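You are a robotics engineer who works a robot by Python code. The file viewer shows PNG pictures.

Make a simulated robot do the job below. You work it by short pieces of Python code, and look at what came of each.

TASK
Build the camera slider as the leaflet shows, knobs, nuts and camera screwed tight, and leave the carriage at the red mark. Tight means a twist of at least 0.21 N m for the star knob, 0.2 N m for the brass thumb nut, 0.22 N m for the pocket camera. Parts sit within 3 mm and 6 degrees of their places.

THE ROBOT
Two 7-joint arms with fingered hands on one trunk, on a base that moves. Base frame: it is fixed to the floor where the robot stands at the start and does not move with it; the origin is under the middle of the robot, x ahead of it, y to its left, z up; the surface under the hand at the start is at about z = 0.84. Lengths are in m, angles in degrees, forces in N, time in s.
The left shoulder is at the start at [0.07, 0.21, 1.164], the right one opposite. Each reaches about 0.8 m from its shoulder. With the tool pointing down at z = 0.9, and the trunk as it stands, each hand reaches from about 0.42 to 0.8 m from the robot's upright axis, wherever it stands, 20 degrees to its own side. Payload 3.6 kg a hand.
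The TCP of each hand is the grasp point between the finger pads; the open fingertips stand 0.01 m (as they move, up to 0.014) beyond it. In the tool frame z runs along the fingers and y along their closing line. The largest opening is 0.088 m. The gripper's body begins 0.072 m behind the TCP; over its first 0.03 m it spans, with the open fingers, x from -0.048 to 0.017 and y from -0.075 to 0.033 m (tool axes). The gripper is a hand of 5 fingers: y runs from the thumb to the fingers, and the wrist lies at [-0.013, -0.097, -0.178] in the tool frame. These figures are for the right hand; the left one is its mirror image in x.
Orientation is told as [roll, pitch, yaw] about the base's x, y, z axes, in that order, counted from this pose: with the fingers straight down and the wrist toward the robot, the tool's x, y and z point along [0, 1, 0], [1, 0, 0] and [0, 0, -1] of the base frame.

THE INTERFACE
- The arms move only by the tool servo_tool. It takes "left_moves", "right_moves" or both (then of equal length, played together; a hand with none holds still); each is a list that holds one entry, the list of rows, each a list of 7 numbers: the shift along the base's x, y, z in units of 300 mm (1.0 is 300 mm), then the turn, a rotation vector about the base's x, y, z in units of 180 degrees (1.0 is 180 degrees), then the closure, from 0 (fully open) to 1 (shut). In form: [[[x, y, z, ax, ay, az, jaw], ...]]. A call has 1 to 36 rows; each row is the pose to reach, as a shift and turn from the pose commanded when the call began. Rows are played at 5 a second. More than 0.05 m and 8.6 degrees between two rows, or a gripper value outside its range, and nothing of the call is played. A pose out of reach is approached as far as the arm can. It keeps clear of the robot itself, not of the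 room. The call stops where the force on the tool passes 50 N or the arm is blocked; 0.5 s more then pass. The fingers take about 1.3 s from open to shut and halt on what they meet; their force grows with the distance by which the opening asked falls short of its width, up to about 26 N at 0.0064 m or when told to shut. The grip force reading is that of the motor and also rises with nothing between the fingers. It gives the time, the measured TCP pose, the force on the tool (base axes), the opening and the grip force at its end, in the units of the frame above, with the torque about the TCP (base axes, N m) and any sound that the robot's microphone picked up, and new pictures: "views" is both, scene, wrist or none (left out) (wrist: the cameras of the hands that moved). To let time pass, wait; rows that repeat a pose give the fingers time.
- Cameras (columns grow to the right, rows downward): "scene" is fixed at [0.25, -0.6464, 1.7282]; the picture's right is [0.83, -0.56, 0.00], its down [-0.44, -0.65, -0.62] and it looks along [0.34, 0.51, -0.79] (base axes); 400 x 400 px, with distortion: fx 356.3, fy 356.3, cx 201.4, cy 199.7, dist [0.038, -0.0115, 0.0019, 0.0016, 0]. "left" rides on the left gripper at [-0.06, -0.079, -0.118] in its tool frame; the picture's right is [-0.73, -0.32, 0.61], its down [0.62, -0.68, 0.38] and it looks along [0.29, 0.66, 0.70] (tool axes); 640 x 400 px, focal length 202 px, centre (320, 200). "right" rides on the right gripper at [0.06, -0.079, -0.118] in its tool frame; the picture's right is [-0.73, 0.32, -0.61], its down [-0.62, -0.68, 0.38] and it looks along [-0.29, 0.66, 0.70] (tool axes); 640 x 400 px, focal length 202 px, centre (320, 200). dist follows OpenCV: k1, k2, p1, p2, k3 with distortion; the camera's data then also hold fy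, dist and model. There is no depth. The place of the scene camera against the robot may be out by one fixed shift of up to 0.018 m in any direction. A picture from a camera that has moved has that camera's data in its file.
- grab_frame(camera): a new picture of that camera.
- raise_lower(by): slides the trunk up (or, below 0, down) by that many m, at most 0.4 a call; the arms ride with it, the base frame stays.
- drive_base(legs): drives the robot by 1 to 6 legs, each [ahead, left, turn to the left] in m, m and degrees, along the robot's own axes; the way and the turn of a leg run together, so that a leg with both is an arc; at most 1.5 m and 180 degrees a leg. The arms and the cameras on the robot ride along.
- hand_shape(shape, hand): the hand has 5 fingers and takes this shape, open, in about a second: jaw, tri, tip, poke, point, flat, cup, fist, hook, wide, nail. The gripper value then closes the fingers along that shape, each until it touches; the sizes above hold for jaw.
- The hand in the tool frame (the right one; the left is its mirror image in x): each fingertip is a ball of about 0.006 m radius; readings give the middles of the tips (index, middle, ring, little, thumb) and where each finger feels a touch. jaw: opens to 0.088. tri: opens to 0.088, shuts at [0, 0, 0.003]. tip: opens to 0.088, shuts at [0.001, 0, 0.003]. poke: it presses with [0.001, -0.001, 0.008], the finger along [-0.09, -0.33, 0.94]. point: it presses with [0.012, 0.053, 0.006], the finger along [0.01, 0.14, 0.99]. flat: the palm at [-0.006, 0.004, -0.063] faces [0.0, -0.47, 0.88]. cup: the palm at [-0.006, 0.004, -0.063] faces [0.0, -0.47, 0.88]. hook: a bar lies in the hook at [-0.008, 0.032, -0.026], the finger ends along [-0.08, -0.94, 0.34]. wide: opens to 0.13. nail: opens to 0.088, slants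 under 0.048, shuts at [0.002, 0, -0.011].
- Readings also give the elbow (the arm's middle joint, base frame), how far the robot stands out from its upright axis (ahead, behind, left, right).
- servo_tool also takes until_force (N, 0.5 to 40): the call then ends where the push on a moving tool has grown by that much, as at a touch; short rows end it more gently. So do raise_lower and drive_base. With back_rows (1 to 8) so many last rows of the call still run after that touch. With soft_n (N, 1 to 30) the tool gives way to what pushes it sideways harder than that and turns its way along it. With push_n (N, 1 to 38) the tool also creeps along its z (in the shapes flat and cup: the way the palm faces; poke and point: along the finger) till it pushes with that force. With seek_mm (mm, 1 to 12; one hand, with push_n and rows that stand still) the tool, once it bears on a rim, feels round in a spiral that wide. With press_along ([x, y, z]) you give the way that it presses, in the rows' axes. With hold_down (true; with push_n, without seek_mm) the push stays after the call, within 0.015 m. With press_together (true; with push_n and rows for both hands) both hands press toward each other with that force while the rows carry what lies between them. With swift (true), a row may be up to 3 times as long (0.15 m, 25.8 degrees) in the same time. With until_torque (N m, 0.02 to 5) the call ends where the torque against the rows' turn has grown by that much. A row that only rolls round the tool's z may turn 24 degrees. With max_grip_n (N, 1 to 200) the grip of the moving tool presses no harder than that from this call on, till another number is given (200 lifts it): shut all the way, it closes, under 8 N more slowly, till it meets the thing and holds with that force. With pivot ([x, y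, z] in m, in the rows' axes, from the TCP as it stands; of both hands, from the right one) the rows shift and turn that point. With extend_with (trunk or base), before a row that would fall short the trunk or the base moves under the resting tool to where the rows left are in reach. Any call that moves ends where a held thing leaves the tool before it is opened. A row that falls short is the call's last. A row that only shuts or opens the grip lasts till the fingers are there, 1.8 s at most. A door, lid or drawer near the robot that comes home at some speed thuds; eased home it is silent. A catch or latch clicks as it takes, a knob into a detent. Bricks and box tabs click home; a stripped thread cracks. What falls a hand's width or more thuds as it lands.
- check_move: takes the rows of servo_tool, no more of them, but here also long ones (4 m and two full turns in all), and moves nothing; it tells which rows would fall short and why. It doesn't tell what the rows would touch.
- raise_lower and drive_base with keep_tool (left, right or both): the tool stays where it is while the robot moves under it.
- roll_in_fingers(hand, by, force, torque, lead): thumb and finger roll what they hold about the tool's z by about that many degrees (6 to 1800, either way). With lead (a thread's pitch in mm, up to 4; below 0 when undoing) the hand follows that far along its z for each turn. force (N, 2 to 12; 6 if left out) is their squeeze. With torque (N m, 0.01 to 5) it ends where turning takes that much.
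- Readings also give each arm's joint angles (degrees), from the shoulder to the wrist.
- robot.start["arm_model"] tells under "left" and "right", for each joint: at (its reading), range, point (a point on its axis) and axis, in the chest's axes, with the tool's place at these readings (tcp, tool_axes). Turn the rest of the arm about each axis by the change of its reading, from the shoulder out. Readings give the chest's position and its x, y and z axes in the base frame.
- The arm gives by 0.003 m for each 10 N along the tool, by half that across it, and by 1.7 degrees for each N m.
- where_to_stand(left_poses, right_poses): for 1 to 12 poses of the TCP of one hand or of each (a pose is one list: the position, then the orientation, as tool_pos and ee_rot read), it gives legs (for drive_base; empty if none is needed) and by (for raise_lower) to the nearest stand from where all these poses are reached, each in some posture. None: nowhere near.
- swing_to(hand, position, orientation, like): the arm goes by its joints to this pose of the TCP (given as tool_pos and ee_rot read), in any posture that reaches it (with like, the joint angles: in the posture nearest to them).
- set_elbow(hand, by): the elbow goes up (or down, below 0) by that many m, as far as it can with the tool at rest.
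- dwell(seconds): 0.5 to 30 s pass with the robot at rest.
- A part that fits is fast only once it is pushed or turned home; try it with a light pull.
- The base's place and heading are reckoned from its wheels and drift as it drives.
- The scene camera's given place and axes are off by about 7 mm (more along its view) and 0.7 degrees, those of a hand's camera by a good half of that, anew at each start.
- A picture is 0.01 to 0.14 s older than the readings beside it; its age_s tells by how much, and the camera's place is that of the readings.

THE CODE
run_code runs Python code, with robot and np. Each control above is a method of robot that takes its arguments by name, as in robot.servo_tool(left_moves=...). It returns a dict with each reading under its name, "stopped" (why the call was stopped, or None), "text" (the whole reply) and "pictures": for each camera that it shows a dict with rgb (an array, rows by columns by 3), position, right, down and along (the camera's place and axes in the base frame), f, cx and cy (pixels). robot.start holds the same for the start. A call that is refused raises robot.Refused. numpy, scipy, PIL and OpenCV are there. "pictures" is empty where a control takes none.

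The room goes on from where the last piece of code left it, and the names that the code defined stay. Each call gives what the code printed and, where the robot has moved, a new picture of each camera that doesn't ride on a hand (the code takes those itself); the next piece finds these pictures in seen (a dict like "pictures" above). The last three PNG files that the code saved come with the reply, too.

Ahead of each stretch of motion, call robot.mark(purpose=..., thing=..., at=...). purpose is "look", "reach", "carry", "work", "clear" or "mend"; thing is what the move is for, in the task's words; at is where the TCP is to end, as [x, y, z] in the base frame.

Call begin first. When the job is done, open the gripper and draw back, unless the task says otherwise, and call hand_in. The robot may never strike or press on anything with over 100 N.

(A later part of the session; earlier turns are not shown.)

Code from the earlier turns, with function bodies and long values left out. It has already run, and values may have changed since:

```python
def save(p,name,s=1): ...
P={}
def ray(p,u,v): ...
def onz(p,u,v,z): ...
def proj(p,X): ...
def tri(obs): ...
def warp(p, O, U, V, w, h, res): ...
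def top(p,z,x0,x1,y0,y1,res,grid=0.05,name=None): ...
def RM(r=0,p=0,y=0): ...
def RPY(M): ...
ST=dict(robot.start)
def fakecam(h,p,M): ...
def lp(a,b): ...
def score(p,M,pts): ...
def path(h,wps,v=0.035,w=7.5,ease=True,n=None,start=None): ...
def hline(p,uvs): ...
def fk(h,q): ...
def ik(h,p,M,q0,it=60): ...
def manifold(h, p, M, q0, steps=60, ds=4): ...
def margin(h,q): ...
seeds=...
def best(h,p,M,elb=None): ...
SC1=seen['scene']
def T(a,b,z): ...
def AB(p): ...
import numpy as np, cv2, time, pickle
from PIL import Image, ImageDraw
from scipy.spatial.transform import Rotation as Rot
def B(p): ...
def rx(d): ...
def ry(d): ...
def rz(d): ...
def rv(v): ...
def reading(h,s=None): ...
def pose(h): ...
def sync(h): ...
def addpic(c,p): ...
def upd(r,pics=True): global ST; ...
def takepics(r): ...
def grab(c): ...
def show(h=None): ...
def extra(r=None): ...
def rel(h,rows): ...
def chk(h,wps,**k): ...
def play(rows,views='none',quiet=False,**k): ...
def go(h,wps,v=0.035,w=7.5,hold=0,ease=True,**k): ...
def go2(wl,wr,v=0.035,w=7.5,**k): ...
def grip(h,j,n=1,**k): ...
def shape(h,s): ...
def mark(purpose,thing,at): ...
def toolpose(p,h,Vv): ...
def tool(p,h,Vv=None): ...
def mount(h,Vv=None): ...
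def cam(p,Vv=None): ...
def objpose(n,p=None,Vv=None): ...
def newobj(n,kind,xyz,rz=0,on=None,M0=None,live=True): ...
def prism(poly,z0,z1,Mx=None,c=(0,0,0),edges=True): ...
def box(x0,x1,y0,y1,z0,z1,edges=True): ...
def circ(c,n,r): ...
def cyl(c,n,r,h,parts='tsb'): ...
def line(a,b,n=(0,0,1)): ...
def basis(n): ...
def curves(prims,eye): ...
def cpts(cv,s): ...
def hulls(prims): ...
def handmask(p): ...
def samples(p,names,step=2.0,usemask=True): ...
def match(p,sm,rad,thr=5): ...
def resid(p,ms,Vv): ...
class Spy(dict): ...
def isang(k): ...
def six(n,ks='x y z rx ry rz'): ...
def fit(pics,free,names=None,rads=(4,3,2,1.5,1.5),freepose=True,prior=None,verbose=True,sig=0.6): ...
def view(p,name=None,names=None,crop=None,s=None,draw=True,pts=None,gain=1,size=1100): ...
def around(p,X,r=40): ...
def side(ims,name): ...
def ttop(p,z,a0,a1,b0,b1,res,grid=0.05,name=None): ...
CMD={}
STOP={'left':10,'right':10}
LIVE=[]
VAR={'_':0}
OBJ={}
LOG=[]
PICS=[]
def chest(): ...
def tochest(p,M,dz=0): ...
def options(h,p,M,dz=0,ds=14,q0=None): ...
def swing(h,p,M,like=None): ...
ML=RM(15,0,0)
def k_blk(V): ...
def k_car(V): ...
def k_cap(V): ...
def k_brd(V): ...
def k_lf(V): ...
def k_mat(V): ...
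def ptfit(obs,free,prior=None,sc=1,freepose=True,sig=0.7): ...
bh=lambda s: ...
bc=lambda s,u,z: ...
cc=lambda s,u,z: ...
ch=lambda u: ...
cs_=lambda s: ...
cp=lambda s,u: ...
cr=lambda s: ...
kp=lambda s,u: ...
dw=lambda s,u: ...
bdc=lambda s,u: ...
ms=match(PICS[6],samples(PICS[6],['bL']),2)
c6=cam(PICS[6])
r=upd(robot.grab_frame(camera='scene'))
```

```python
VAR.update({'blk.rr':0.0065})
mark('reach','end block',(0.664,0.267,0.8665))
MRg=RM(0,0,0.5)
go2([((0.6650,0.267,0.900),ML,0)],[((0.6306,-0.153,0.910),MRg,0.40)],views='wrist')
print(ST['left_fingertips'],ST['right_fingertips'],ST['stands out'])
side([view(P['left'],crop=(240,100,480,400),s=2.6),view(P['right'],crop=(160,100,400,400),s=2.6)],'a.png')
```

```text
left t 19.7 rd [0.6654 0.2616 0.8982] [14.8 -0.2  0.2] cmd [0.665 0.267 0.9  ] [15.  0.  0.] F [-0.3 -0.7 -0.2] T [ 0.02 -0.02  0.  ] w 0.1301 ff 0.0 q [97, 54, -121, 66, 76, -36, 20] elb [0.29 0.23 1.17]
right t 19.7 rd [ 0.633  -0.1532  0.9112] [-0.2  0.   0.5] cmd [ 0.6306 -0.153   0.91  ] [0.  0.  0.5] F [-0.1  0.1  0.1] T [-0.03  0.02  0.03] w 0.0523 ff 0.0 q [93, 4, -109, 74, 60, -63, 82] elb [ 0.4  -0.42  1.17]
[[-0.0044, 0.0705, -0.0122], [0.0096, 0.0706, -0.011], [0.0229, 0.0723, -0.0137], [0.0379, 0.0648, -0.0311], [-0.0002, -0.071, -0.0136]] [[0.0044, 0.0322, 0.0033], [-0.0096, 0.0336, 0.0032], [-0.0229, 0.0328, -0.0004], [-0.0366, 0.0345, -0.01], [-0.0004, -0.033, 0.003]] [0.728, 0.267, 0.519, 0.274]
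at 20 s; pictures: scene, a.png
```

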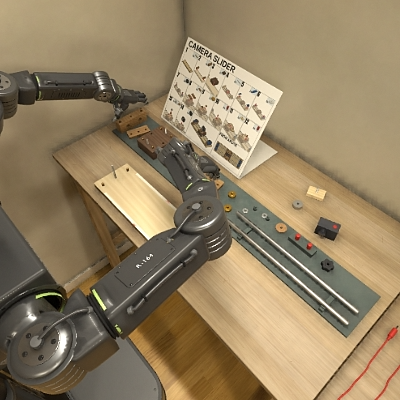

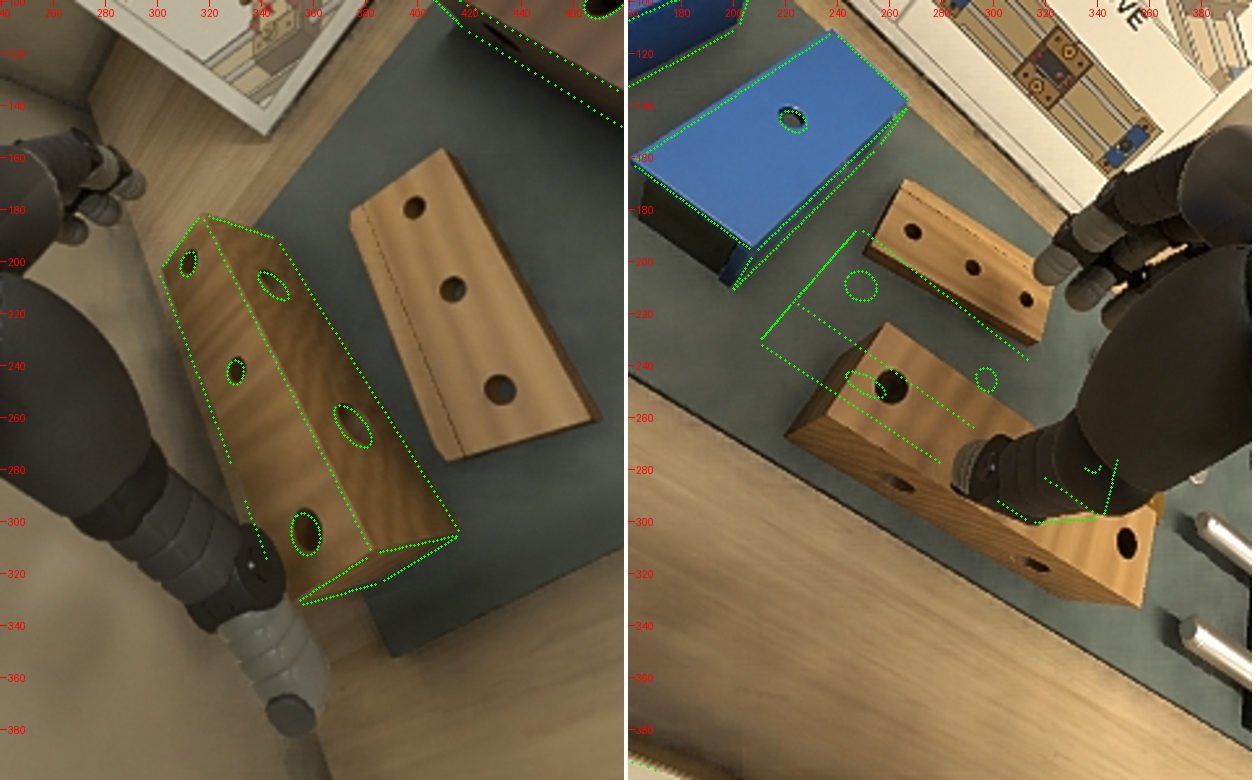

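```python
print(LOG[-1][3])
pl,pr=P['left'],P['right']
newobj('bR2','blk',(0.607,-0.153,0.8508),90.5); LIVE.remove('bR')
for p in(pl,pr): p['objs']=list(LIVE)
fit([pr],[],names=['cL','cR','ca','bd'],rads=(3,2,1.5),verbose=2)
c=cam(pr); print(onz(c,260.5,247.5,0.89),onz(c,351,308,0.89),onz(c,220,267,0.8508),onz(c,356,332,0.8508))
fit([pl],[],names=['bL','ca'],rads=(3,2,1.5),verbose=2)
for p in(pl,pr): t,M=tool(p,p['hand']); print(t.round(4),RPY(M).round(2))
ttop(pr,0.89,0.55,0.72,-0.25,-0.03,0.00025,0.025,'a.png')
side([Image.fromarray(s['rgb'][150:230,160:240]).resize((560,560),Image.BICUBIC) for s in(SC1,seen['scene'])],'b.png')
```

```text
t: 19.7
left_tool_pos: [0.6207, 0.3549, 0.8982]
left_ee_rot: [14.8, -0.2, 8.5]
left_ft_force: [-0.2, -0.7, -0.2]
left_ft_torque: [0.02, -0.02, 0.0]
left_grip_width: 0.1301
left_finger_force: 0.0
left_shape: wide
left_fingertips: [[-0.0044, 0.0705, -0.0122], [0.0096, 0.0706, -0.011], [0.0229, 0.0723, -0.0137], [0.0379, 0.0648, -0.0311], [-0.0002, -0.071, -0.0136]]
left_joint angles: [97.3, 54.5, -121.2, 65.7, 76.4, -35.6, 20.5]
left_elbow: [0.25, 0.2717, 1.1715]
right_tool_pos: [0.6485, -0.0602, 0.9112]
right_ee_rot: [-0.2, 0.0, 8.8]
right_ft_force: [-0.1, 0.1, 0.1]
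right_ft_torque: [-0.03, 0.02, 0.03]
right_grip_width: 0.0523
right_finger_force: 0.0
right_shape: jaw
right_fingertips: [[0.0044, 0.0322, 0.0033], [-0.0096, 0.0336, 0.0032], [-0.0229, 0.0328, -0.0004], [-0.0366, 0.0345, -0.01], [-0.0004, -0.033, 0.003]]
right_joint angles: [93.4, 4.1, -109.0, 73.6, 60.1, -63.3, 82.4]
right_elbow: [0.4561, -0.3552, 1.1704]
left joints allow a turn about the tool's z of: [0.0, -100.0]
right joints allow a turn about the tool's z of: [50.0, -100.0]
trunk travel left (down, up): [-0.699, 0.241]
robot x, y, heading: [0.0521, -0.2094, 8.6]
stands out: [0.728, 0.267, 0.519, 0.274]
chest position: [0.056, -0.2059, 1.1626]
chest axes: [[0.9888, 0.1493, -0.0035], [-0.1493, 0.9888, -0.0016], [0.0032, 0.0021, 1.0]]
8/bd:56,0.13 8/cL:261,0.11 8/cR:199,0.11 8/ca:111,0.22
  r12 x -0.56(0.10) y -1.20(0.07) z -0.39(0.16) rx -0.03(0.05) ry -0.15(0.07) rz -0.03(0.03)
[ 0.61113823 -0.12926404  0.89      ] [ 0.6135597  -0.22305881  0.89      ] [ 0.5966995  -0.11973818  0.8508    ] [ 0.61292193 -0.27326405  0.8508    ]
9/bL:320,0.11 9/ca:337,0.14
  l12 x -0.83(0.06) y 0.57(0.04) z 0.77(0.09) rx 0.06(0.06) ry -0.05(0.06) rz -0.01(0.03)
[0.6643 0.2632 0.8988] [14.86 -0.24  0.17]
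[ 0.6321 -0.1542  0.9101] [-0.23 -0.11  0.43]
at 20 s; pictures: a.png, b.png
```

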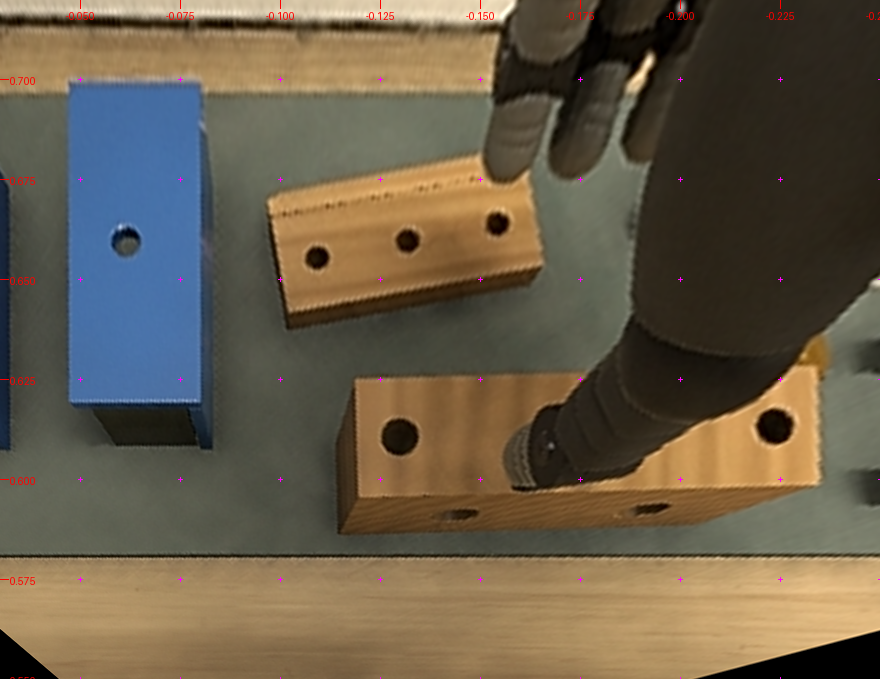

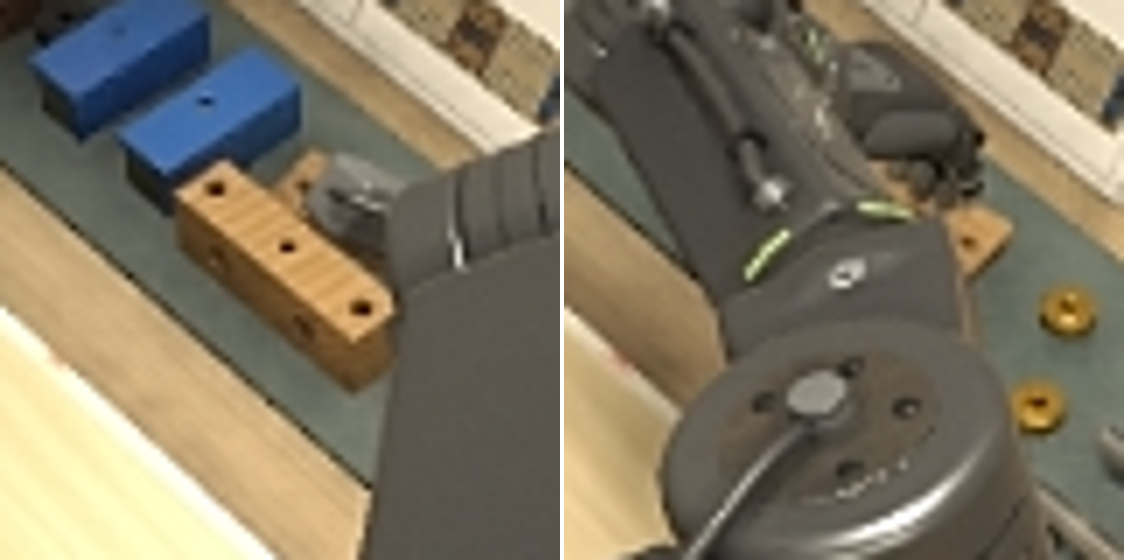

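```python
VAR.update({'bR2.x':0.6123,'bR2.y':-0.1762,'bR2.rz':91.5})
fit([pr],six('bR2','x y z rz'),names=['bR2'],freepose=False,rads=(3,2,1.5))
def rebase(h,p=None):
    p=p or P[h]; assert p['stop'][h]==STOP[h]
    t,M=tool(p,h); print('rebase',h,((t-CMD[h][0])*1000).round(1),np.degrees(Rot.from_matrix(M@CMD[h][1].T).as_rotvec()).round(2)); CMD[h]=(t,M)
rebase('left'); rebase('right')
xr,yr=VAR['bR2.x'],VAR['bR2.y']; MRg=RM(0,0,VAR['bR2.rz']-90)
mark('reach','end block',(xr,yr,0.876))
go2([((0.6645,0.2675,0.885),ML,0),((0.6645,0.2675,0.865),ML,0)],[((xr,yr,0.904),MRg,0.40),((xr,yr,0.876),MRg,0.40)],v=0.016,views='wrist')
pl,pr=P['left'],P['right']
fit([pr],[],names=['cL','cR','bR2','bd'],rads=(3,2,1.5),verbose=2); fit([pl],[],names=['bL','ca'],rads=(3,2,1.5),verbose=2)
for p in(pl,pr): t,M=tool(p,p['hand']); print(t.round(4),RPY(M).round(2))
side([view(P['left'],crop=(240,100,480,400),s=2.6),view(P['right'],crop=(160,100,400,400),s=2.6)],'a.png')
```

```text
8/bR2:299,0.13
  bR2 x 612.31(0.08) y -176.83(0.08) z 850.62(0.19) rz 91.68(0.08)
rebase left [-0.7 -3.8 -1.2] [-0.14 -0.24  0.17]
rebase right [ 1.5 -1.2  0.1] [-0.23 -0.11 -0.07]
left t 22.0 rd [0.6643 0.2673 0.8691] [15.   0.9 -0.5] cmd [0.6645 0.2675 0.865 ] [15.  0.  0.] F [0.8 0.9 9.1] T [-0.06  0.51 -0.06] w 0.1298 ff 0.2 q [92, 53, -120, 62, 78, -33, 18] elb [0.29 0.23 1.15]
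right t 22.0 rd [ 0.6112 -0.1758  0.8782] [0.1 0.3 1.6] cmd [ 0.6123 -0.1768  0.876 ] [0.  0.  1.7] F [ 0.7  0.1 -0.4] T [-0.01 -0.01  0.  ] w 0.0523 ff 0.0 q [91, 9, -111, 82, 54, -62, 87] elb [ 0.4  -0.44  1.16]
  > left_touch: [-, -, -, -, [0.0001, -0.0552, -0.017]]
10/bR2:194,0.12 10/bd:59,0.24 10/cL:179,0.16 10/cR:211,0.10
  r13 x 0.28(0.06) y -1.75(0.05) z -0.08(0.11) rx 0.01(0.05) ry -0.13(0.06) rz 0.02(0.03)
11/bL:247,0.18 11/ca:352,0.10
  l13 x -1.63(0.06) y -0.85(0.03) z -0.59(0.10) rx 0.01(0.06) ry -0.07(0.05) rz -0.00(0.03)
[0.6626 0.2663 0.8685] [15.    0.84 -0.41]
[ 0.6112 -0.1772  0.877 ] [0.13 0.23 1.55]
at 22 s; pictures: scene, a.png
```

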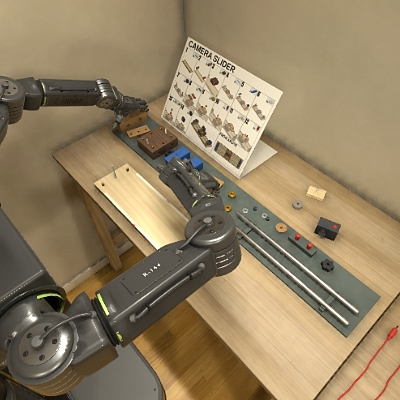

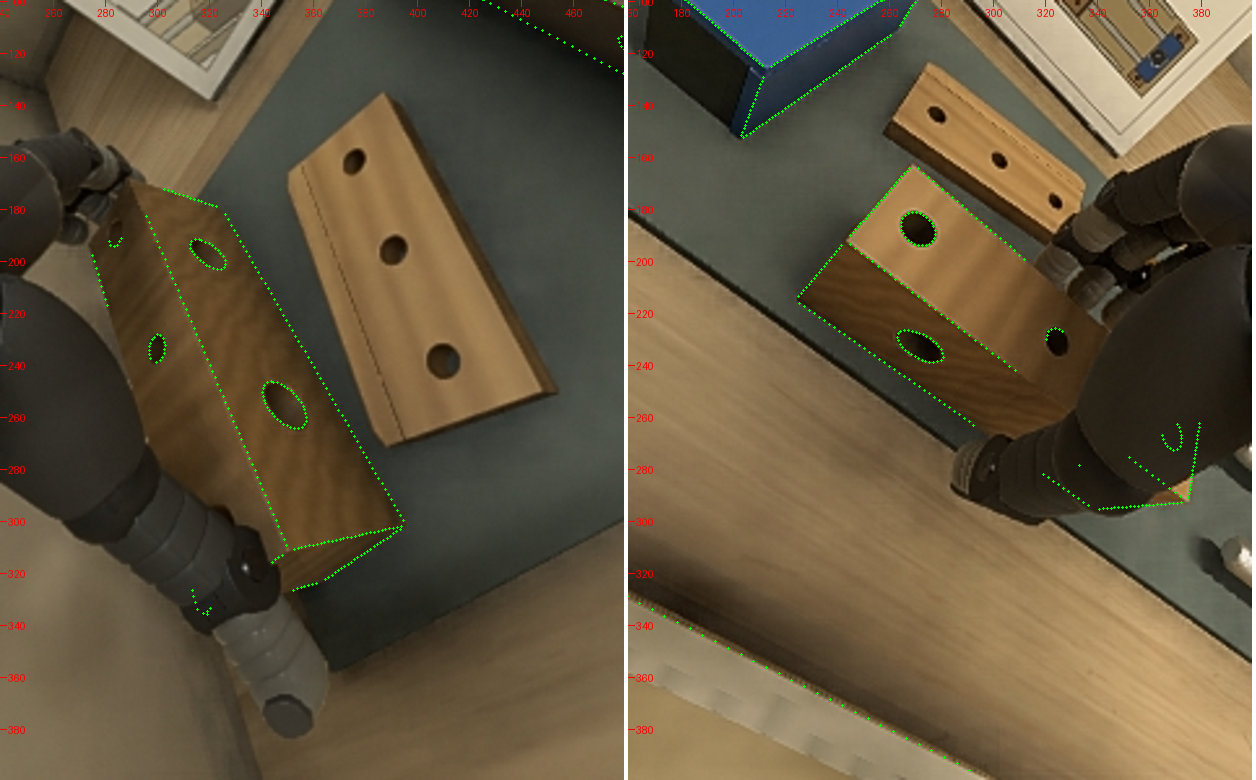

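```python
def bestq(h,p,M,dz=0,db=(0,0),elb=None,ds=10):
    c,Cm=chest(); off=np.array([db[0],db[1],0]); pc,Mc=tochest(np.array(p)-off,M,dz); out=(-1,None,None)
    for s in seeds['left'][:5]:
        ms=manifold(h,pc,Mc,s,ds=ds,steps=16)
        for q in ms:
            e=fk(h,q)[2][3]
            if abs(e[1])<0.17 or q[5]>60 or (elb and not elb(c+off+[0,0,dz]+Cm@e)): continue
            m=margin(h,q)
            if m>out[0]: out=(round(m),q.round().astype(int).tolist(),(c+off+[0,0,dz]+Cm@e).round(2).tolist())
        if ms: break
    return out
for lean in(10,20,30):
    M=ry(-lean)@RM(0,0,90)
    for dz in(0,0.08,0.16):
        print(lean,dz,bestq('left',(0.664,0.264,0.876),M,dz),bestq('left',(0.464,0.072,0.89),M,dz),bestq('left',(0.464,0.072,0.96),M,dz)[0])
```

```text
10 0 (16, [94, 36, -130, 49, 77, -65, 116], [0.35, 0.16, 1.16]) (-1, None, None) -1
10 0.08 (21, [79, 30, -122, 33, 74, -60, 114], [0.36, 0.13, 1.17]) (-1, None, None) -1
10 0.16 (-1, None, None) (-1, None, None) -1
20 0 (18, [93, 44, -124, 62, 62, -63, 131], [0.33, 0.2, 1.16]) (-1, None, None) -1
20 0.08 (24, [79, 39, -116, 50, 57, -57, 132], [0.34, 0.17, 1.18]) (-1, None, None) -1
20 0.16 (13, [64, 22, -119, 15, 71, -43, 120], [0.35, 0.09, 1.18]) (-1, None, None) -1
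30 0 (22, [93, 49, -124, 70, 50, -59, 146], [0.31, 0.21, 1.16]) (-1, None, None) -1
30 0.08 (26, [75, 45, -109, 59, 41, -55, 146], [0.31, 0.2, 1.17]) (-1, None, None) -1
30 0.16 (35, [39, 15, 8, 37, -33, -46, 102], [0.3, 0.08, 1.11]) (9, [-9, -7, 1, 109, -44, -72, 100], [0.07, -0.04, 1.02]) -1
at 22 s; pictures: none, as the robot has not moved
```

```python
ML=RM(8,0,0)
mark('reach','end block',(0.665,0.267,0.874))
go('left',[((0.6650,0.2675,0.8745),ML,0)],v=0.006,w=4)
pL,_=pose('left'); pR,MR=pose('right')
play({'left':[(pL,ML,0.22)],'right':[(pR,MR,0.78)]},max_grip_n=12,views='wrist')
print(ST['left_fingertips'],ST['right_fingertips'])
pl,pr=P['left'],P['right']
side([view(P['left'],crop=(240,100,480,400),s=2.6),view(P['right'],crop=(160,100,400,400),s=2.6)],'a.png')
```

```text
left t 23.2 rd [0.6638 0.2667 0.8744] [ 7.7  0.2 -0.2] cmd [0.665  0.2675 0.8745] [8. 0. 0.] F [-0.2 -0.5 -0.5] T [ 0.01 -0.   -0.04] w 0.1298 ff 0.0 q [90, 54, -115, 58, 91, -33, 7] elb [0.29 0.23 1.15]
left t 24.6 rd [0.665  0.2678 0.874 ] [ 7.7  0.1 -0.2] cmd [0.665  0.2675 0.8745] [8. 0. 0.] F [-0.6  0.1  3.3] T [-0.01  0.05  0.01] w 0.1161 ff 7.4 q [90, 54, -115, 58, 91, -33, 7] elb [0.29 0.23 1.15]
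right t 24.6 rd [ 0.6114 -0.1756  0.8781] [0.1 0.3 1.6] cmd [ 0.6123 -0.1768  0.876 ] [0.  0.  1.7] F [ 0.4 -0.8 -0.5] T [ 0.02 -0.02 -0.01] w 0.0251 ff 12.8 q [91, 9, -111, 82, 54, -62, 87] elb [ 0.4  -0.44  1.15]
  > left_mean force: [0.18, 0.09, 1.86] | left_touch: [[-0.0058, 0.0588, -0.0115], [0.0087, 0.0578, -0.0037], -, -, [-0.0003, -0.0569, -0.0099]] | right_mean force: [0.12, -0.04, 0.09] | right_touch: [[0.0046, 0.0153, 0.0022], [-0.0089, 0.014, 0.0027], [-0.0227, 0.0138, -0.0001], [-0.036, 0.0135, -0.0091], [0.0007, -0.0155, 0.0016]]
[[-0.005, 0.0639, -0.0074], [0.0104, 0.0633, -0.0043], [0.0229, 0.0588, -0.0033], [0.0361, 0.0545, -0.0203], [-0.0002, -0.065, -0.0068]] [[0.0045, 0.0193, 0.0026], [-0.0097, 0.0189, 0.0035], [-0.0231, 0.0177, -0.0003], [-0.0359, 0.0168, -0.0101], [0.0003, -0.0192, 0.0019]]
at 25 s; pictures: scene, a.png
```

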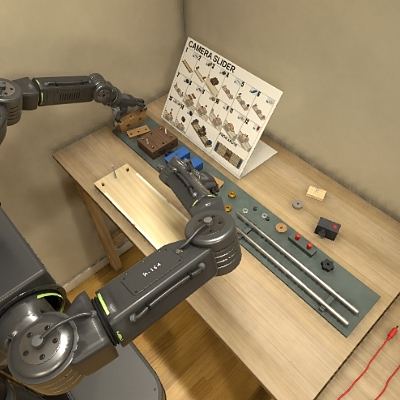

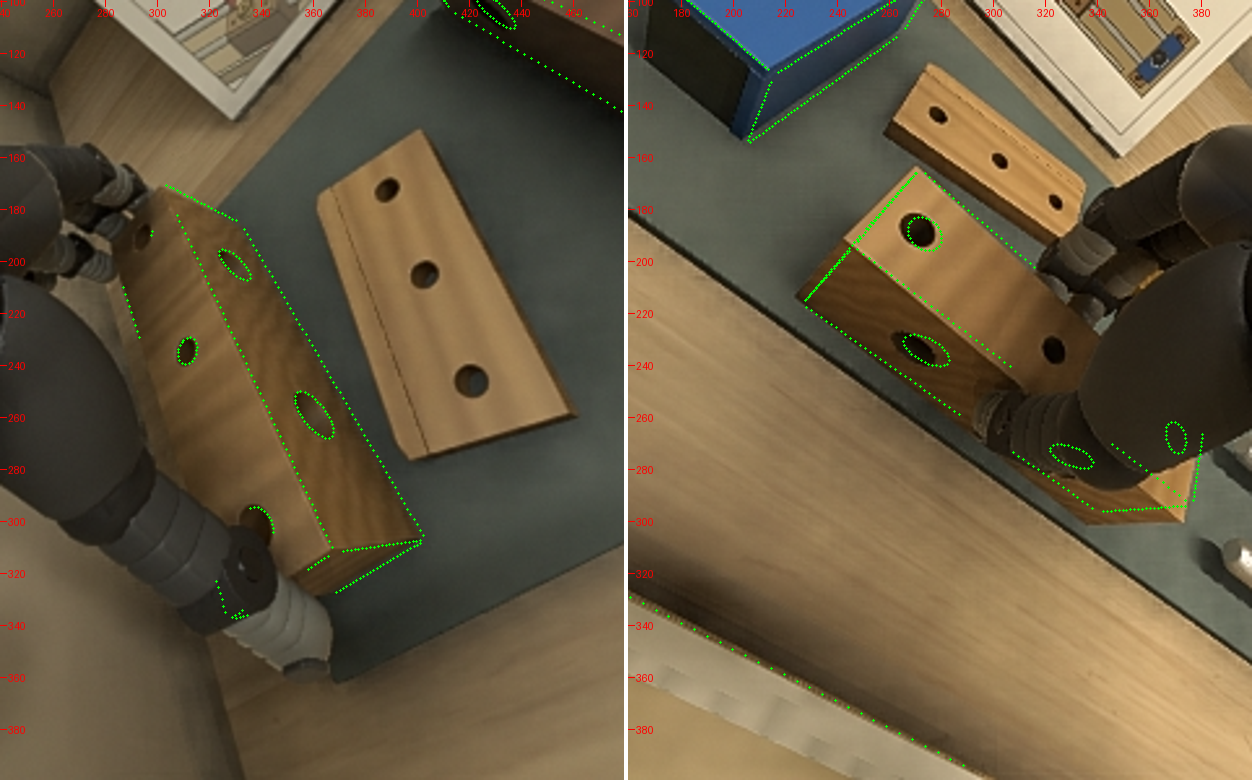

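```python
mark('carry','end block',(0.464,0.072,0.95))
go2([(pL+[0,0,0.010],ML,0.22)],[(pR+[0,0,0.010],MR,0.78)],v=0.004,views='wrist')
print(ST['left_fingertips'])
pl,pr=P['left'],P['right']
def attach(n,src,h,p,kind=None,dt=(0,0,0)):
    """make an in-hand copy n of object src, at src's place + dt"""
    t,M=objpose(src,p); T0,M0=tool(p,h); newobj(n,kind or OBJ[src]['kind'],M0.T@(t+dt-T0),on=h,M0=M0.T@M)
    if src in LIVE: LIVE.remove(src)
fit([pr],[],names=['cL','cR','bd'],rads=(3,2,1.5),verbose=2); fit([pl],[],names=['ca'],rads=(3,2,1.5),verbose=2)
attach('bLh','bL','left',pl,dt=(0,0,0.009)); attach('bRh','bR2','right',pr,dt=(0,0,0.010))
for p in(pl,pr): p['objs']=list(LIVE)
fit([pl],six('bLh'),names=['bLh'],freepose=False,rads=(5,4,3,2,1.5)); fit([pr],six('bRh'),names=['bRh'],freepose=False,rads=(5,4,3,2,1.5))
def where(n,p):
    t,M=objpose(n,p); print(n,t.round(4),Rot.from_matrix(M).as_euler('xyz',degrees=True).round(2)); return t,M
where('bLh',pl); where('bRh',pr)
side([view(P['left'],crop=(240,100,480,400),s=2.6),view(P['right'],crop=(160,100,400,400),s=2.6)],'a.png')
```

```text
left t 26.0 rd [0.6654 0.2671 0.889 ] [ 7.8  0.3 -0.2] cmd [0.665  0.2675 0.8845] [8. 0. 0.] F [-0.1 -0.2  6. ] T [-0.    0.47  0.01] w 0.106 ff 11.9 q [92, 55, -114, 59, 91, -35, 6] elb [0.29 0.23 1.16]
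right t 26.0 rd [ 0.6113 -0.1773  0.8871] [0.1 0.3 1.6] cmd [ 0.6123 -0.1768  0.886 ] [0.  0.  1.7] F [ 0.   0.1 -0.8] T [0.01 0.02 0.01] w 0.0249 ff 12.1 q [92, 10, -110, 82, 55, -63, 87] elb [ 0.4  -0.45  1.16]
  > left_touch: [[-0.0051, 0.05, -0.0041], [0.0089, 0.0515, -0.0015], -, -, [-0.0018, -0.0607, 0.0027]] | right_touch: [[0.0057, 0.015, 0.0029], [-0.0087, 0.0145, 0.0038], [-0.0234, 0.013, 0.0003], [-0.0354, 0.0115, -0.0092], [0.0006, -0.0154, 0.0018]]
[[-0.0039, 0.0549, -0.002], [0.0098, 0.0564, -0.0015], [0.0229, 0.0554, -0.0015], [0.0358, 0.052, -0.0192], [0.001, -0.0547, -0.0012]]
14/bd:58,0.18 14/cL:204,0.12 14/cR:206,0.11
  r15 x 0.20(0.08) y -1.08(0.10) z 0.05(0.22) rx 0.00(0.07) ry -0.03(0.08) rz 0.04(0.04)
15/ca:365,0.12
  l16 x -0.75(0.11) y 0.00(0.05) z 0.19(0.27) rx 0.10(0.11) ry -0.07(0.07) rz 0.12(0.05)
15/bLh:159,0.45
  bLh x -4.59(0.48) y 2.29(1.29) z 36.37(1.34) rx -0.11(0.59) ry -0.52(1.26) rz 2.29(0.49)
14/bRh:232,0.13
  bRh x 0.51(0.16) y -1.68(0.16) z 26.18(0.23) rx -0.61(0.21) ry -0.08(0.23) rz -3.28(0.16)
bLh [0.6665 0.2678 0.8518] [-0.13 -0.52  2.4 ]
bRh [ 0.6096 -0.178   0.8604] [-0.6  -0.12 88.39]
at 26 s; pictures: scene, a.png
```

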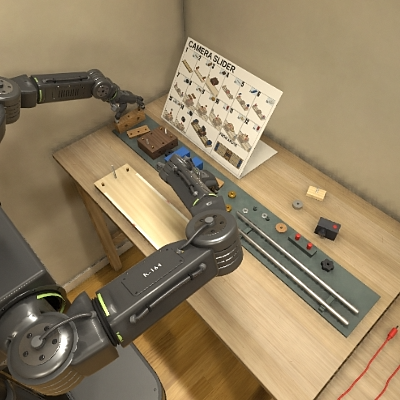

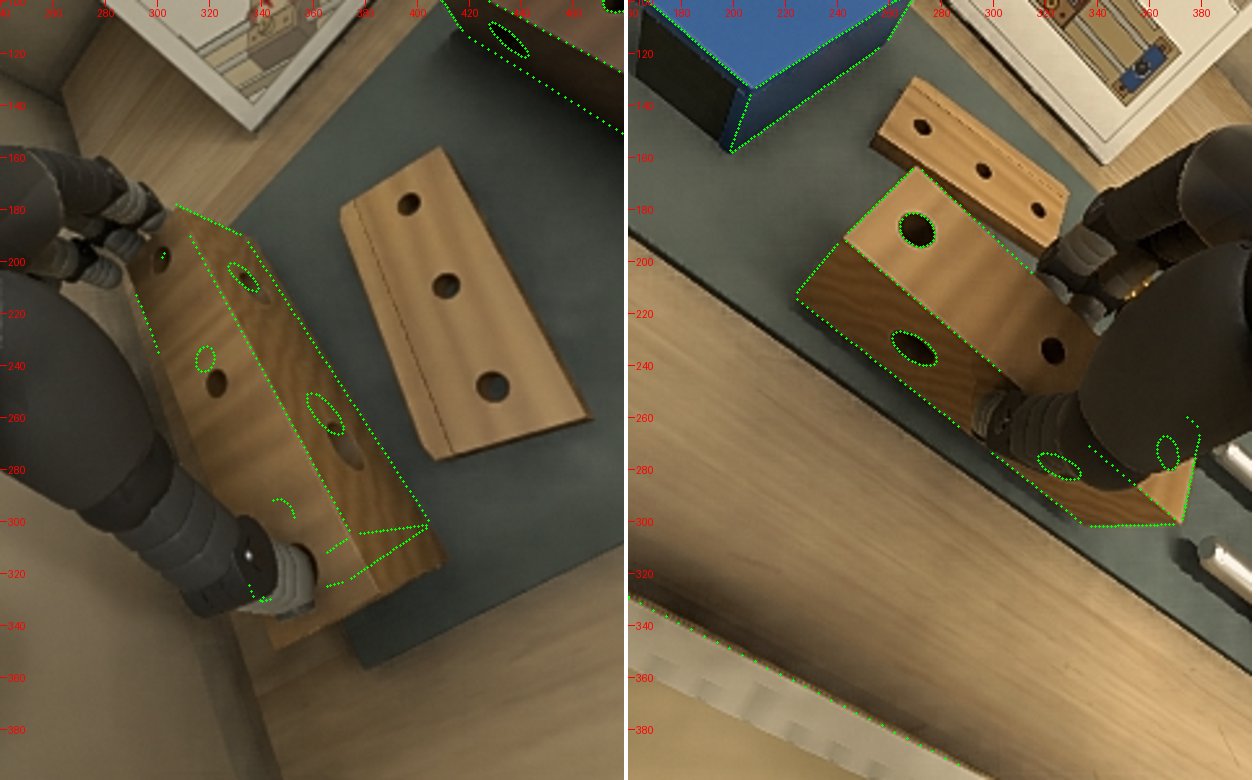

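```python
LIVE.remove('bLh'); newobj('bL2','blk',(0.654,0.264,0.850)); pl['objs']=list(LIVE)
c=cam(pl); h0=onz(c,322.5,246.5,0.8893); h1=onz(c,301.5,199.5,0.8893); print(h0,h1)
VAR.update({'bL2.x':h0[0],'bL2.y':h0[1],'bL2.rz':np.degrees(np.arctan2(*(h1-h0)[1::-1]))})
fit([pl],six('bL2'),names=['bL2'],freepose=False,rads=(3,2,1.5))
for lean in(0,8):
    print('lean',lean,'pick'); options('left',(0.654,0.264,0.876),ry(-lean)@RM(0,0,90),ds=14)
    for z in (0.89,0.96):
        print('place',z); options('left',(0.464,0.072,z),ry(lean)@RM(0,0,-90),ds=14)
```

```text
[0.65902063 0.26857312 0.8893    ] [0.71093933 0.27051286 0.8893    ]
15/bL2:277,0.15
  bL2 x 658.90(0.09) y 265.81(0.19) z 853.79(0.24) rx -0.02(0.29) ry -4.47(0.17) rz -0.71(0.12)
lean 0 pick
     [  94   27 -146   35  100  -67  102] [0.37 0.12 1.16] m 1
     [  92   29 -136   35   91  -70  102] [0.37 0.13 1.15] m 11
     [  89   31 -126   35   82  -73  102] [0.36 0.14 1.14] m 8
     [  87   32 -116   35   73  -76  101] [0.36 0.14 1.13] m 5
     [  84   33 -106   35   65  -78  100] [0.36 0.14 1.12] m 3
     [ 80  33 -95  35  57 -81  99] [0.36 0.14 1.12] m 0
place 0.89
     [ 119   61 -147   99  -34   48   89] [0.24 0.26 1.22] m 0
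     [ 113   64 -138   99  -41   51   94] [0.24 0.27 1.2 ] m 9
     [ 106   67 -129   99  -46   54   97] [0.23 0.27 1.19] m 18
     [  99   69 -119   99  -51   56  100] [0.22 0.28 1.17] m 25
     [  91   70 -109   99  -54   59  103] [0.22 0.28 1.16] m 22
     [ 83  70 -98  99 -58  61 105] [0.22 0.28 1.14] m 20
     [ 75  71 -88  99 -61  64 106] [0.21 0.28 1.13] m 17
     [ 66  70 -77  99 -64  66 108] [0.21 0.28 1.12] m 15
     [ 58  69 -67  99 -67  69 109] [0.21 0.28 1.1 ] m 12
     [ 50  68 -57  99 -70  73 110] [0.2  0.27 1.09] m 8
     [ 43  65 -46  99 -74  76 112] [0.2  0.27 1.07] m 5
     [ 36  62 -36  99 -78  81 113] [0.2  0.26 1.05] m 0
place 0.96
     [ 129   64 -145  101  143  -57  -82] [0.22 0.27 1.24] m 2
     [ 122   67 -136  101  137  -60  -78] [0.22 0.27 1.22] m 11
     [ 115   69 -126  101  133  -62  -75] [0.21 0.28 1.2 ] m 19
     [ 107   71 -115  101  129  -65  -73] [0.21 0.28 1.19] m 16
     [  99   72 -105  101  126  -67  -71] [0.21 0.28 1.17] m 14
     [ 90  72 -95 101 123 -69 -69] [0.21 0.28 1.16] m 12
     [ 82  72 -84 101 121 -72 -67] [0.21 0.28 1.15] m 9
     [ 73  72 -74 101 118 -74 -66] [0.21 0.28 1.14] m 7
     [ 65  71 -64 101 116 -77 -65] [0.21 0.28 1.12] m 4
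     [ 57  69 -53 101 113 -80 -63] [0.21 0.28 1.11] m 1
lean 8 pick
     [  99   32 -147   51   90  -60  117] [0.36 0.15 1.18] m 0
     [  97   35 -137   51   82  -64  116] [0.35 0.16 1.17] m 10
     [  93   38 -127   51   75  -68  116] [0.35 0.17 1.16] m 13
     [  89   40 -116   51   67  -72  114] [0.34 0.18 1.15] m 9
     [  85   41 -106   51   60  -75  112] [0.34 0.18 1.13] m 6
     [ 80  42 -95  51  53 -78 110] [0.33 0.18 1.12] m 3
place 0.89
     [ 112   58 -140   92  147  -57  -87] [0.26 0.25 1.21] m 7
     [ 106   61 -131   92  141  -60  -83] [0.25 0.26 1.19] m 16
     [ 100   64 -121   92  135  -63  -79] [0.25 0.26 1.17] m 18
     [  92   65 -111   92  131  -65  -76] [0.24 0.27 1.16] m 16
     [  85   66 -101   92  126  -68  -74] [0.24 0.27 1.14] m 13
     [ 77  66 -90  92 123 -71 -72] [0.23 0.27 1.13] m 10
     [ 69  66 -80  92 119 -74 -70] [0.23 0.27 1.11] m 7
     [ 61  65 -70  92 115 -77 -68] [0.23 0.27 1.1 ] m 4
     [ 54  64 -59  92 112 -80 -67] [0.22 0.26 1.08] m 1
place 0.96
     [ 122   61 -140   95  145  -65  -80] [0.24 0.26 1.23] m 7
     [ 116   64 -130   95  140  -67  -76] [0.24 0.26 1.21] m 14
     [ 109   66 -120   95  135  -70  -73] [0.23 0.27 1.2 ] m 11
     [ 101   67 -110   95  132  -73  -70] [0.23 0.27 1.18] m 8
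     [ 93  68 -99  95 128 -75 -68] [0.23 0.27 1.17] m 6
     [ 85  68 -89  95 125 -78 -66] [0.23 0.27 1.15] m 3
     [ 77  68 -78  95 122 -80 -64] [0.23 0.27 1.14] m 1
at 26 s; pictures: none, as the robot has not moved
```

```python
mark('mend','end block',(0.668,0.267,0.882))
p0,M0=pose('left'); pv=np.array([0.601,0.266,0.850]); Rr=ry(4.5)
p1=pv+Rr@(p0-pv)+[0,0,0.001]
go('left',[(p1,Rr@M0,0.22)],v=0.003,w=1.5)
go('left',[(p1+[-0.006,0,0.006],Rr@M0,0.0)],v=0.003)
def trunk(by,**k):
    r=upd(robot.raise_lower(by=by,**k)); kt=k.get('keep_tool')
    for h in('left','right'):
        STOP[h]+=1
        if kt not in(h,'both'): CMD[h]=(CMD[h][0]+[0,0,by],CMD[h][1])
        if r['stopped'] or np.linalg.norm(reading(h)[0]-CMD[h][0])>0.008: sync(h)
    show(); print(ST['chest position']); return r
view(grab('left'),'a.png',crop=(240,100,480,400),s=2.6)
```

```text
left t 27.4 rd [0.6689 0.266  0.883 ] [7.9 4.8 0. ] cmd [0.6675 0.2675 0.8804] [8.  4.5 0. ] F [ 1.4 -0.6  5.3] T [-0.02  0.38  0.03] w 0.099 ff 0.6 q [90, 51, -112, 52, 96, -40, 0] elb [0.3  0.22 1.15]
  > left_touch: [[-0.0065, 0.0466, -0.0077], -, -, -, [-0.001, -0.0613, 0.0021]] | right_touch: [[0.0043, 0.0152, 0.0028], [-0.0087, 0.0144, 0.0033], [-0.0228, 0.0131, 0.0004], [-0.0367, 0.0133, -0.0091], [-0.001, -0.0148, 0.0014]]
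left t 28.8 rd [0.6633 0.2687 0.8861] [7.9 4.7 0. ] cmd [0.6615 0.2675 0.8864] [8.  4.5 0. ] F [-0.3 -0.2 -0.4] T [ 0.    0.   -0.04] w 0.1291 ff 0.1 q [91, 53, -113, 55, 94, -40, 3] elb [0.3  0.22 1.16]
  > right_touch: [[0.0051, 0.015, 0.0036], [-0.0088, 0.0135, 0.0024], [-0.0231, 0.0143, 0.0001], [-0.0367, 0.0128, -0.0087], [0.0002, -0.0162, 0.0017]]
at 29 s; pictures: scene, a.png
```

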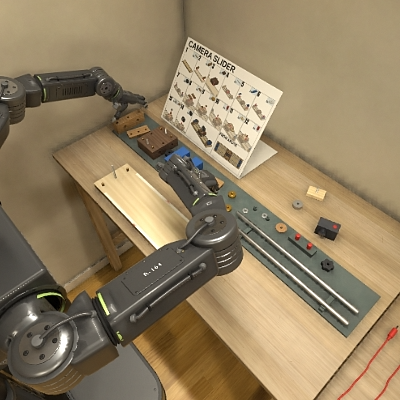

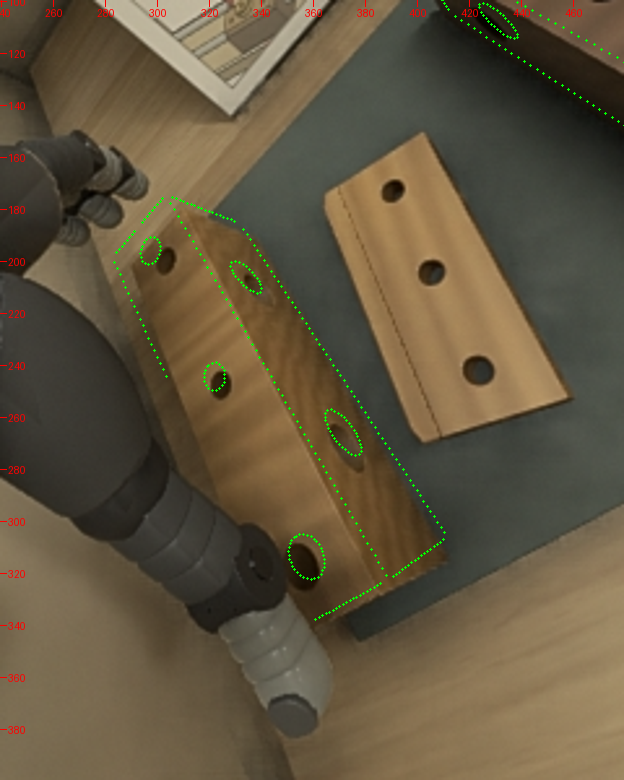

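```python
pl=P['left']; LIVE.remove('bL2'); newobj('bL3','blk',(0.657,0.2658,0.850),-0.7); pl['objs']=list(LIVE)
fit([pl],[],names=['ca'],rads=(3,2,1.5),verbose=2); fit([pl],six('bL3','x y z rz'),names=['bL3'],freepose=False,rads=(4,3,2,1.5))
def toolfor(n,t,M):
    """tool pose that puts in-hand object n at (t,M)"""
    on=OBJ[n]['on']; OBJ[n]['on']=None; tt,MM=objpose(n); OBJ[n]['on']=on
    Mt=M@MM.T; return np.array(t)-Mt@tt,Mt
def onb(n,x,y,z,yaw=0):
    t,M=objpose(n); return t+M@np.array([x,y,z]),M@rz(yaw)
tR,MRp=toolfor('bRh',*onb('bd',0,-VAR['brd.s'],0.069,180)); print(tR,RPY(MRp))
mark('carry','end block',tR)
trunk(0.07)
shape('left','jaw')
ML=ry(-12)@RM(0,0,90+VAR['bL3.rz'])
wl=[((0.650,0.232,0.955),ry(-6)@RM(3,0,45),0.35),((VAR['bL3.x'],VAR['bL3.y']-0.003,0.925),ML,0.45)]
print(chk('left',wl)); print(chk('right',[(tR,MRp,0.78)]))
```

```text
16/ca:186,0.15
  l18 x -0.89(0.23) y 0.63(0.13) z 0.06(0.38) rx 0.01(0.14) ry -0.13(0.09) rz -0.07(0.10)
16/bL3:308,0.14
  bL3 x 653.79(0.06) y 268.21(0.11) z 850.09(0.16) rz -1.58(0.10)
[ 0.46494124 -0.30488829  0.96003852] [2.06399007e-02 8.76859227e-01 9.32537392e+01]
left t 30.3 rd [0.6641 0.268  0.9562] [ 7.9  4.6 -0.1] cmd [0.6615 0.2675 0.9564] [8.  4.5 0. ] F [-0.1  0.  -0.3] T [0. 0. 0.] w 0.13 ff 0.1 q [93, 52, -116, 55, 96, -39, 2] elb [0.3  0.22 1.23]
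right t 30.3 rd [ 0.6117 -0.1773  0.9557] [0.1 0.3 1.6] cmd [ 0.6123 -0.1768  0.956 ] [0.  0.  1.7] F [-0.6 -0.3 -1.1] T [-0.02  0.    0.01] w 0.0244 ff 11.7 q [92, 10, -110, 83, 55, -63, 87] elb [ 0.4  -0.44  1.23]
  > right_touch: [[0.0049, 0.0147, 0.0036], [-0.0088, 0.0139, 0.0029], [-0.0233, 0.0138, 0.0008], [-0.0359, 0.0137, -0.0086], [0.0002, -0.0152, 0.0025]]
[0.0558, -0.2062, 1.2315]
every row is in reach
left fingertips at the last pose, as now bent (base frame): [[0.61, 0.405, 0.923], [0.596, 0.408, 0.92], [0.581, 0.406, 0.921], [0.564, 0.402, 0.934], [0.617, 0.306, 0.924]]
every row is in reach
right fingertips at the last pose, as now bent (base frame): [[0.494, -0.219, 0.957], [0.507, -0.215, 0.958], [0.521, -0.213, 0.96], [0.534, -0.213, 0.971], [0.506, -0.254, 0.959]]
at 31 s; pictures: scene
```

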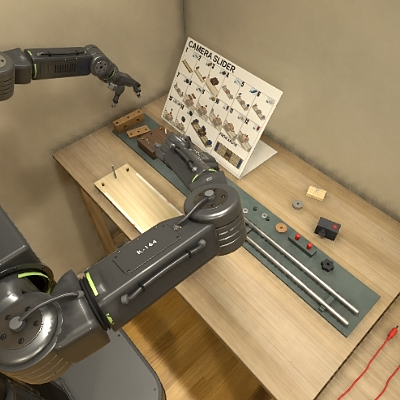

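```python
mark('carry','end block',tR)
go2(wl,[(tR,MRp,0.78)],views='wrist')
print(ST['stands out'])
pl,pr=P['left'],P['right']
view(pl,'a.png',s=1.7); view(pr,'b.png',s=1.7)
```

```text
left t 34.6 rd [0.6535 0.2668 0.9245] [-11.7  -0.3  88.2] cmd [0.6538 0.2652 0.925 ] [-12.   -0.3  88.5] F [-0.1  0.5 -0.4] T [-0.01 -0.02  0.01] w 0.0498 ff 0.0 q [86, 44, -114, 56, 61, -68, 120] elb [0.33 0.19 1.21]
right t 34.6 rd [ 0.4638 -0.306   0.9599] [-0.   0.7 93.3] cmd [ 0.4649 -0.3049  0.96  ] [ 0.   0.9 93.3] F [-0.8 -0.9 -0.5] T [0. 0. 0.] w 0.0247 ff 12.1 q [93, 47, -111, 108, 113, -42, -48] elb [ 0.32 -0.63  1.24]
  > right_touch: [[0.005, 0.0147, 0.003], [-0.0092, 0.0136, 0.0027], [-0.0237, 0.0129, 0.0002], [-0.0366, 0.012, -0.0066], [0.0002, -0.0149, 0.0025]]
[0.681, 0.267, 0.534, 0.489]
at 35 s; pictures: scene, a.png, b.png
```

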